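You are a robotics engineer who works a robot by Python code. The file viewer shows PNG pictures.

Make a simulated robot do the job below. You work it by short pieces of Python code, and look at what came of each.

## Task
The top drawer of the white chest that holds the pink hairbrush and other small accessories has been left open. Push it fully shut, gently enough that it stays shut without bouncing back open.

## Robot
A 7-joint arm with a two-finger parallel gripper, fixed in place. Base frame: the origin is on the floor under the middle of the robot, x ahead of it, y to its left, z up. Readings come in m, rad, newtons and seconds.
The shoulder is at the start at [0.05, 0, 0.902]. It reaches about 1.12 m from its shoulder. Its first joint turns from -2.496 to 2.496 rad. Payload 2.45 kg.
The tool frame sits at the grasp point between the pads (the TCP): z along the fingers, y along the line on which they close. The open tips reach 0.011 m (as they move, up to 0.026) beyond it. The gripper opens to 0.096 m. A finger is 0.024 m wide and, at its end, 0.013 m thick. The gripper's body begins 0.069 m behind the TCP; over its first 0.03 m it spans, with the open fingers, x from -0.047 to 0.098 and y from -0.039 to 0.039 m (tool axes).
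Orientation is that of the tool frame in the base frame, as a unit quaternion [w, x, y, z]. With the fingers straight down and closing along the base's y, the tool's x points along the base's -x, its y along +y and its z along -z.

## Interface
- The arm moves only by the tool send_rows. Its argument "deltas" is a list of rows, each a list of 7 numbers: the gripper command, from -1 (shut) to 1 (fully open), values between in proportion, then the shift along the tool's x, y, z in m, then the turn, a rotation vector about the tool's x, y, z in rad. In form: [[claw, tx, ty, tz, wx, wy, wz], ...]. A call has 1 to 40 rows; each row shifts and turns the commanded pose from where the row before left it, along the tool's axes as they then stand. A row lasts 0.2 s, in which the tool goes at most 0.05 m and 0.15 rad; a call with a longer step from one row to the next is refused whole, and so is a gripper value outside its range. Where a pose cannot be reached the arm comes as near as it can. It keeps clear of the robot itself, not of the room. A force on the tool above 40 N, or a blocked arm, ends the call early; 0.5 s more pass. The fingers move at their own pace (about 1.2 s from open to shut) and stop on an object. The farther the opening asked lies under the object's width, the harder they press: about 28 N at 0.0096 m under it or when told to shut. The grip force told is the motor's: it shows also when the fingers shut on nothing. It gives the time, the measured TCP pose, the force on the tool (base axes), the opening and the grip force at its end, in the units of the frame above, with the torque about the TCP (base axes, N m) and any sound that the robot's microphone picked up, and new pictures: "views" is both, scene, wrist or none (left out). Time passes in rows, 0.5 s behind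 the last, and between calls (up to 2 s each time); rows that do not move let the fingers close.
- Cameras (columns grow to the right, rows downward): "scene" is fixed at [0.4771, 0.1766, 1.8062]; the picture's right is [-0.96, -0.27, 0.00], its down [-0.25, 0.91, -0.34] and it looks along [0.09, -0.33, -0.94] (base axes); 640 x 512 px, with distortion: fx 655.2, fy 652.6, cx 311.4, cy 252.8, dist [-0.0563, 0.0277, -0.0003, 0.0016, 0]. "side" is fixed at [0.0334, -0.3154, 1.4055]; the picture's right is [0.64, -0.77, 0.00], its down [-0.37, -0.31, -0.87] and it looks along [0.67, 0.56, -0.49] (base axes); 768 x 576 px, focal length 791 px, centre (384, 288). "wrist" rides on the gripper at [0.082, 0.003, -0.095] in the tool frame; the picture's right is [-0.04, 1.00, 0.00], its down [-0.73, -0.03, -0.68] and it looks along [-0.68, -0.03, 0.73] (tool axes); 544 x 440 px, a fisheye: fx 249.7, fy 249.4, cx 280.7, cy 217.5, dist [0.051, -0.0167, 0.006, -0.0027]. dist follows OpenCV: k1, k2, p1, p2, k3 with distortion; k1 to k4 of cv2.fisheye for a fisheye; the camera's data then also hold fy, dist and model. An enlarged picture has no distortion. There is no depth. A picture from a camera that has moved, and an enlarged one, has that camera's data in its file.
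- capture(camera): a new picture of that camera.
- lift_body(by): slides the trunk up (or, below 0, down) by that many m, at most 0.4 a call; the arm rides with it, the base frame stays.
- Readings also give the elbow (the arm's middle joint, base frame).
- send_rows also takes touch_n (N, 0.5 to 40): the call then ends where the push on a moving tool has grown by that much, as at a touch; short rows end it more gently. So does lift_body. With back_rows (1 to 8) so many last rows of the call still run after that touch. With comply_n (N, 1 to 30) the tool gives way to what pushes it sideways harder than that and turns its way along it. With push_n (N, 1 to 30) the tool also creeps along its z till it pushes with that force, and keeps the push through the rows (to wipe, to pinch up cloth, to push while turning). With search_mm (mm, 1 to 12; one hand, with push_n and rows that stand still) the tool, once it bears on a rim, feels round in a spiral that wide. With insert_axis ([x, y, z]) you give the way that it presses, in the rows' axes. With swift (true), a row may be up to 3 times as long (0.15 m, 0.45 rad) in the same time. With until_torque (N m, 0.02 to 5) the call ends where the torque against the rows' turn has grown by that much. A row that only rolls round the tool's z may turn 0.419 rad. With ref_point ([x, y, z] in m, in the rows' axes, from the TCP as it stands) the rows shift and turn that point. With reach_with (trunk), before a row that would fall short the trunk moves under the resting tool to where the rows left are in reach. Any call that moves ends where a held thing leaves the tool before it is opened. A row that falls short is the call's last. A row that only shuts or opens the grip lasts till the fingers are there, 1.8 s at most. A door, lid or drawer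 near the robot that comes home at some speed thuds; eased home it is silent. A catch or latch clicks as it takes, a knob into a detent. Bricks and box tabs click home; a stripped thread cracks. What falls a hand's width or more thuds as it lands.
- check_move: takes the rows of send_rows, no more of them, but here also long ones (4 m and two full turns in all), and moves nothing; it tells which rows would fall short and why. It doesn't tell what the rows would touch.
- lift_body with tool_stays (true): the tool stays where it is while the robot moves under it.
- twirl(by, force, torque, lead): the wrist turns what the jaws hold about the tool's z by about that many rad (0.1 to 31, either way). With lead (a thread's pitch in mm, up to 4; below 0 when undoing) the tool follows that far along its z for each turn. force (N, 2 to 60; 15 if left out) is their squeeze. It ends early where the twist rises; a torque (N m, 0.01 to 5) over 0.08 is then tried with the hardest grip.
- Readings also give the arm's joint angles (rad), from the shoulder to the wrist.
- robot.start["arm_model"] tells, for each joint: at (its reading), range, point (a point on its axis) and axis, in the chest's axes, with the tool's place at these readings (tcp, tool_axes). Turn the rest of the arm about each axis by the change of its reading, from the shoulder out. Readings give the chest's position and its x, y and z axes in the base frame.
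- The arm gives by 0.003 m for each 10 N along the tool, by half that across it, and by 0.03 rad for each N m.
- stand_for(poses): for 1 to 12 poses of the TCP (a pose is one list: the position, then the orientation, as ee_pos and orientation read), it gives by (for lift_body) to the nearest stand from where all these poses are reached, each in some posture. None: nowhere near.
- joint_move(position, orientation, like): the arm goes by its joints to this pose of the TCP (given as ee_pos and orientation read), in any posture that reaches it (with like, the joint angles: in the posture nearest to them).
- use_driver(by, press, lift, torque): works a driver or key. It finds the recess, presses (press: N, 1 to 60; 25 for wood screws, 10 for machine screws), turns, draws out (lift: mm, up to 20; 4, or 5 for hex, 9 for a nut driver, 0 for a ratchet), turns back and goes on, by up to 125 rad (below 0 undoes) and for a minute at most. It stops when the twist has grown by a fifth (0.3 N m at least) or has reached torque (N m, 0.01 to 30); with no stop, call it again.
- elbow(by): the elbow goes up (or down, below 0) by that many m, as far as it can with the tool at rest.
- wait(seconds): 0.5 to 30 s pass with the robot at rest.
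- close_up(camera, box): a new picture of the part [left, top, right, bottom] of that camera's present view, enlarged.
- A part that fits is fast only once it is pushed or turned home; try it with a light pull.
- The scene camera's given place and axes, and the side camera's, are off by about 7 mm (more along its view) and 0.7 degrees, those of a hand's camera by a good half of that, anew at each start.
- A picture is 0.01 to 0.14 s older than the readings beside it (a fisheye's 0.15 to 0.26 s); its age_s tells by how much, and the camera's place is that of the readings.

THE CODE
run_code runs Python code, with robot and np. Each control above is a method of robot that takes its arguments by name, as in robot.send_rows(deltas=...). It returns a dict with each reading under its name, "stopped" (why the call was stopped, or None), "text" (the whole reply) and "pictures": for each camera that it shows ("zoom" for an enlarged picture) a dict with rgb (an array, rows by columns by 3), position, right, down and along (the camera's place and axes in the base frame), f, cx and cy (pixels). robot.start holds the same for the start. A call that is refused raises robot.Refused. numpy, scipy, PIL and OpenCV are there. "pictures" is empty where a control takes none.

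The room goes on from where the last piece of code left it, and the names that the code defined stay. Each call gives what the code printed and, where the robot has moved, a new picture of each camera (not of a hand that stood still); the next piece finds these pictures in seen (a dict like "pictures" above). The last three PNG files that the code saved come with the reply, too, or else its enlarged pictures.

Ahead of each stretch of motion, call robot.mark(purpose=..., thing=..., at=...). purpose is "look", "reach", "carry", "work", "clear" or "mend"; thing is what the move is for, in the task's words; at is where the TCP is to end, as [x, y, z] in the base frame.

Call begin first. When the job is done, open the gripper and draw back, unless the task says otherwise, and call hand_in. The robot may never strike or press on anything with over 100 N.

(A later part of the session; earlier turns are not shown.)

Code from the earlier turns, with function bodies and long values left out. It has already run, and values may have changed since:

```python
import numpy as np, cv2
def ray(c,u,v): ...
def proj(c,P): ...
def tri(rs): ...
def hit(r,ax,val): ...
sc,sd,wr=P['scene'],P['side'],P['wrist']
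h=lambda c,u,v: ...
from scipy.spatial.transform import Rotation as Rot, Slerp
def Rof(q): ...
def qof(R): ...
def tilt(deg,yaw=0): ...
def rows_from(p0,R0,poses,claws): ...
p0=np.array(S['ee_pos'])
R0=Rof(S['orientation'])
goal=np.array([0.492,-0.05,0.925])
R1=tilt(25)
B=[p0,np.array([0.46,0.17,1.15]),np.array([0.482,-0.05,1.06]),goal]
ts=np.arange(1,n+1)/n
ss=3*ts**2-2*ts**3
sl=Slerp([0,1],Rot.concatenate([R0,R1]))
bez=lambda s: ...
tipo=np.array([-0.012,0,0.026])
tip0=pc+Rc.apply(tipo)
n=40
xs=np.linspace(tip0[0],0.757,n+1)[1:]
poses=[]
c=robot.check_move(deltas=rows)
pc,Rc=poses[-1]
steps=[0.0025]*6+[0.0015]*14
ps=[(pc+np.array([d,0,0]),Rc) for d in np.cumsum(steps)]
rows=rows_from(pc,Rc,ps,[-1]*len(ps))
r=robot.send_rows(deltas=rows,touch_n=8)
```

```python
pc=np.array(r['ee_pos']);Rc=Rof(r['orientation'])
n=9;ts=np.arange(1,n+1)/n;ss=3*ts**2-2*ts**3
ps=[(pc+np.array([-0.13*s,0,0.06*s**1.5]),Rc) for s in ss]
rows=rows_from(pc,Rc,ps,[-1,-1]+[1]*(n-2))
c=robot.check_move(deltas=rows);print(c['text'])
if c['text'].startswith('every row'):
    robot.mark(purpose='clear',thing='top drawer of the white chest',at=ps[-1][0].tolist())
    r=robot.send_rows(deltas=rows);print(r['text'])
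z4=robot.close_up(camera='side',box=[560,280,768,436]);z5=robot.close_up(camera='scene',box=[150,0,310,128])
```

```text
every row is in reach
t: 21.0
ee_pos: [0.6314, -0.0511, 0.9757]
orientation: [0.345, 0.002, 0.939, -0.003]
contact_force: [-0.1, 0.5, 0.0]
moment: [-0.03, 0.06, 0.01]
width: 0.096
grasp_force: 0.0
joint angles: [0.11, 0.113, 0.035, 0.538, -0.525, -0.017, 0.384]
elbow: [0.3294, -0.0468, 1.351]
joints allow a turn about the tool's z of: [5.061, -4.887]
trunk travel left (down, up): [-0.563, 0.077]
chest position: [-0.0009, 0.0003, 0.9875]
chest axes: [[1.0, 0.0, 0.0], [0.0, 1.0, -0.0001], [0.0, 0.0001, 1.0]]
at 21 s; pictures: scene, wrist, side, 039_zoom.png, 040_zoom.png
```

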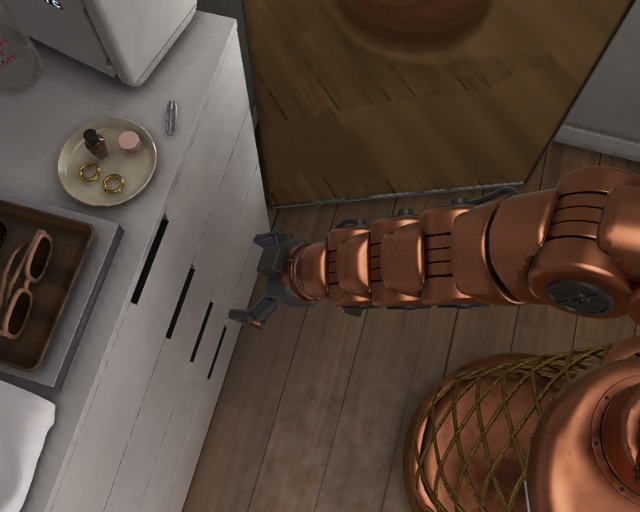

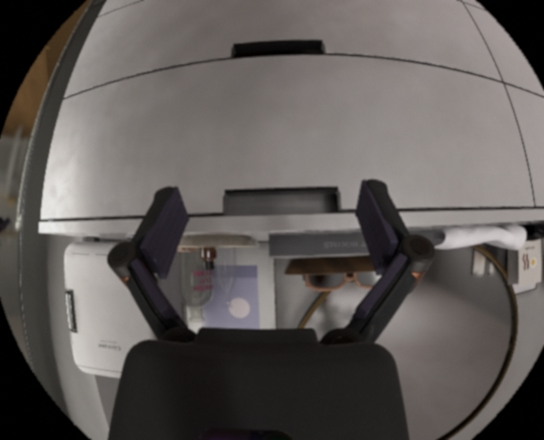

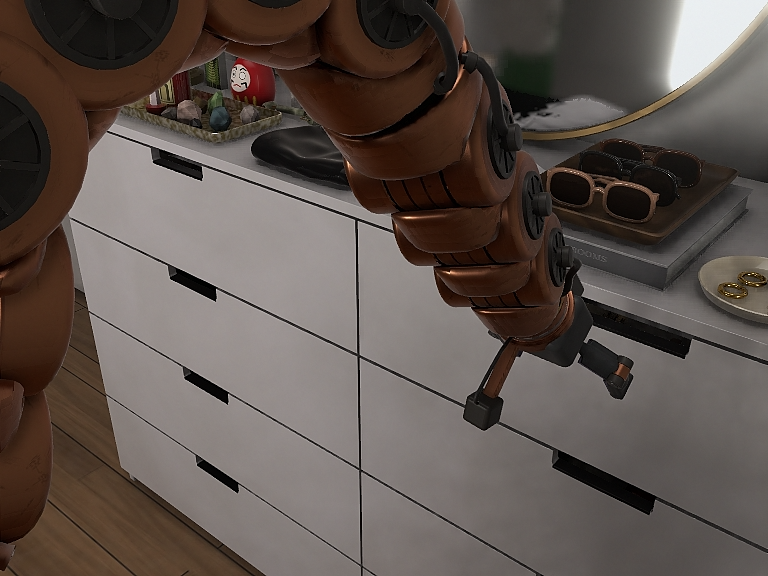

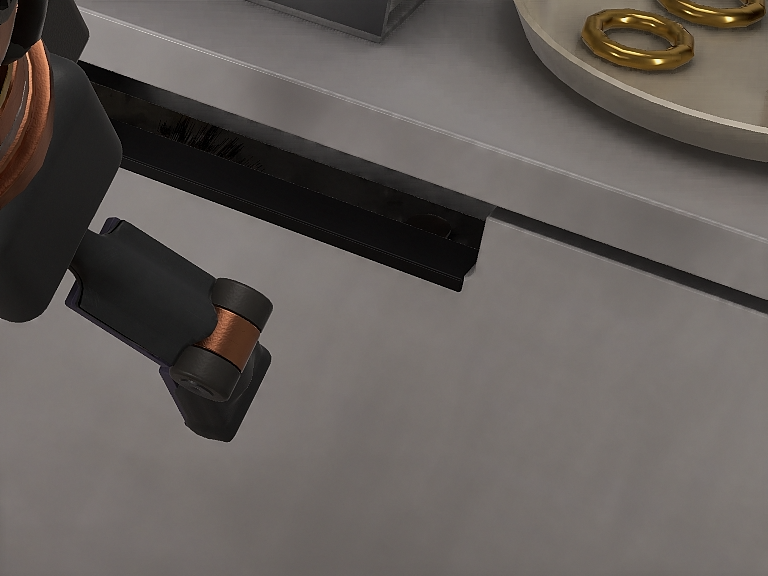

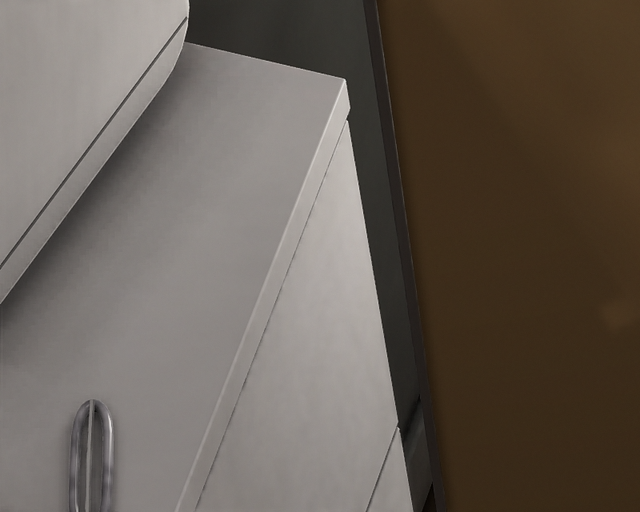

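Request:
hand_in()

```text
Handed in.
```

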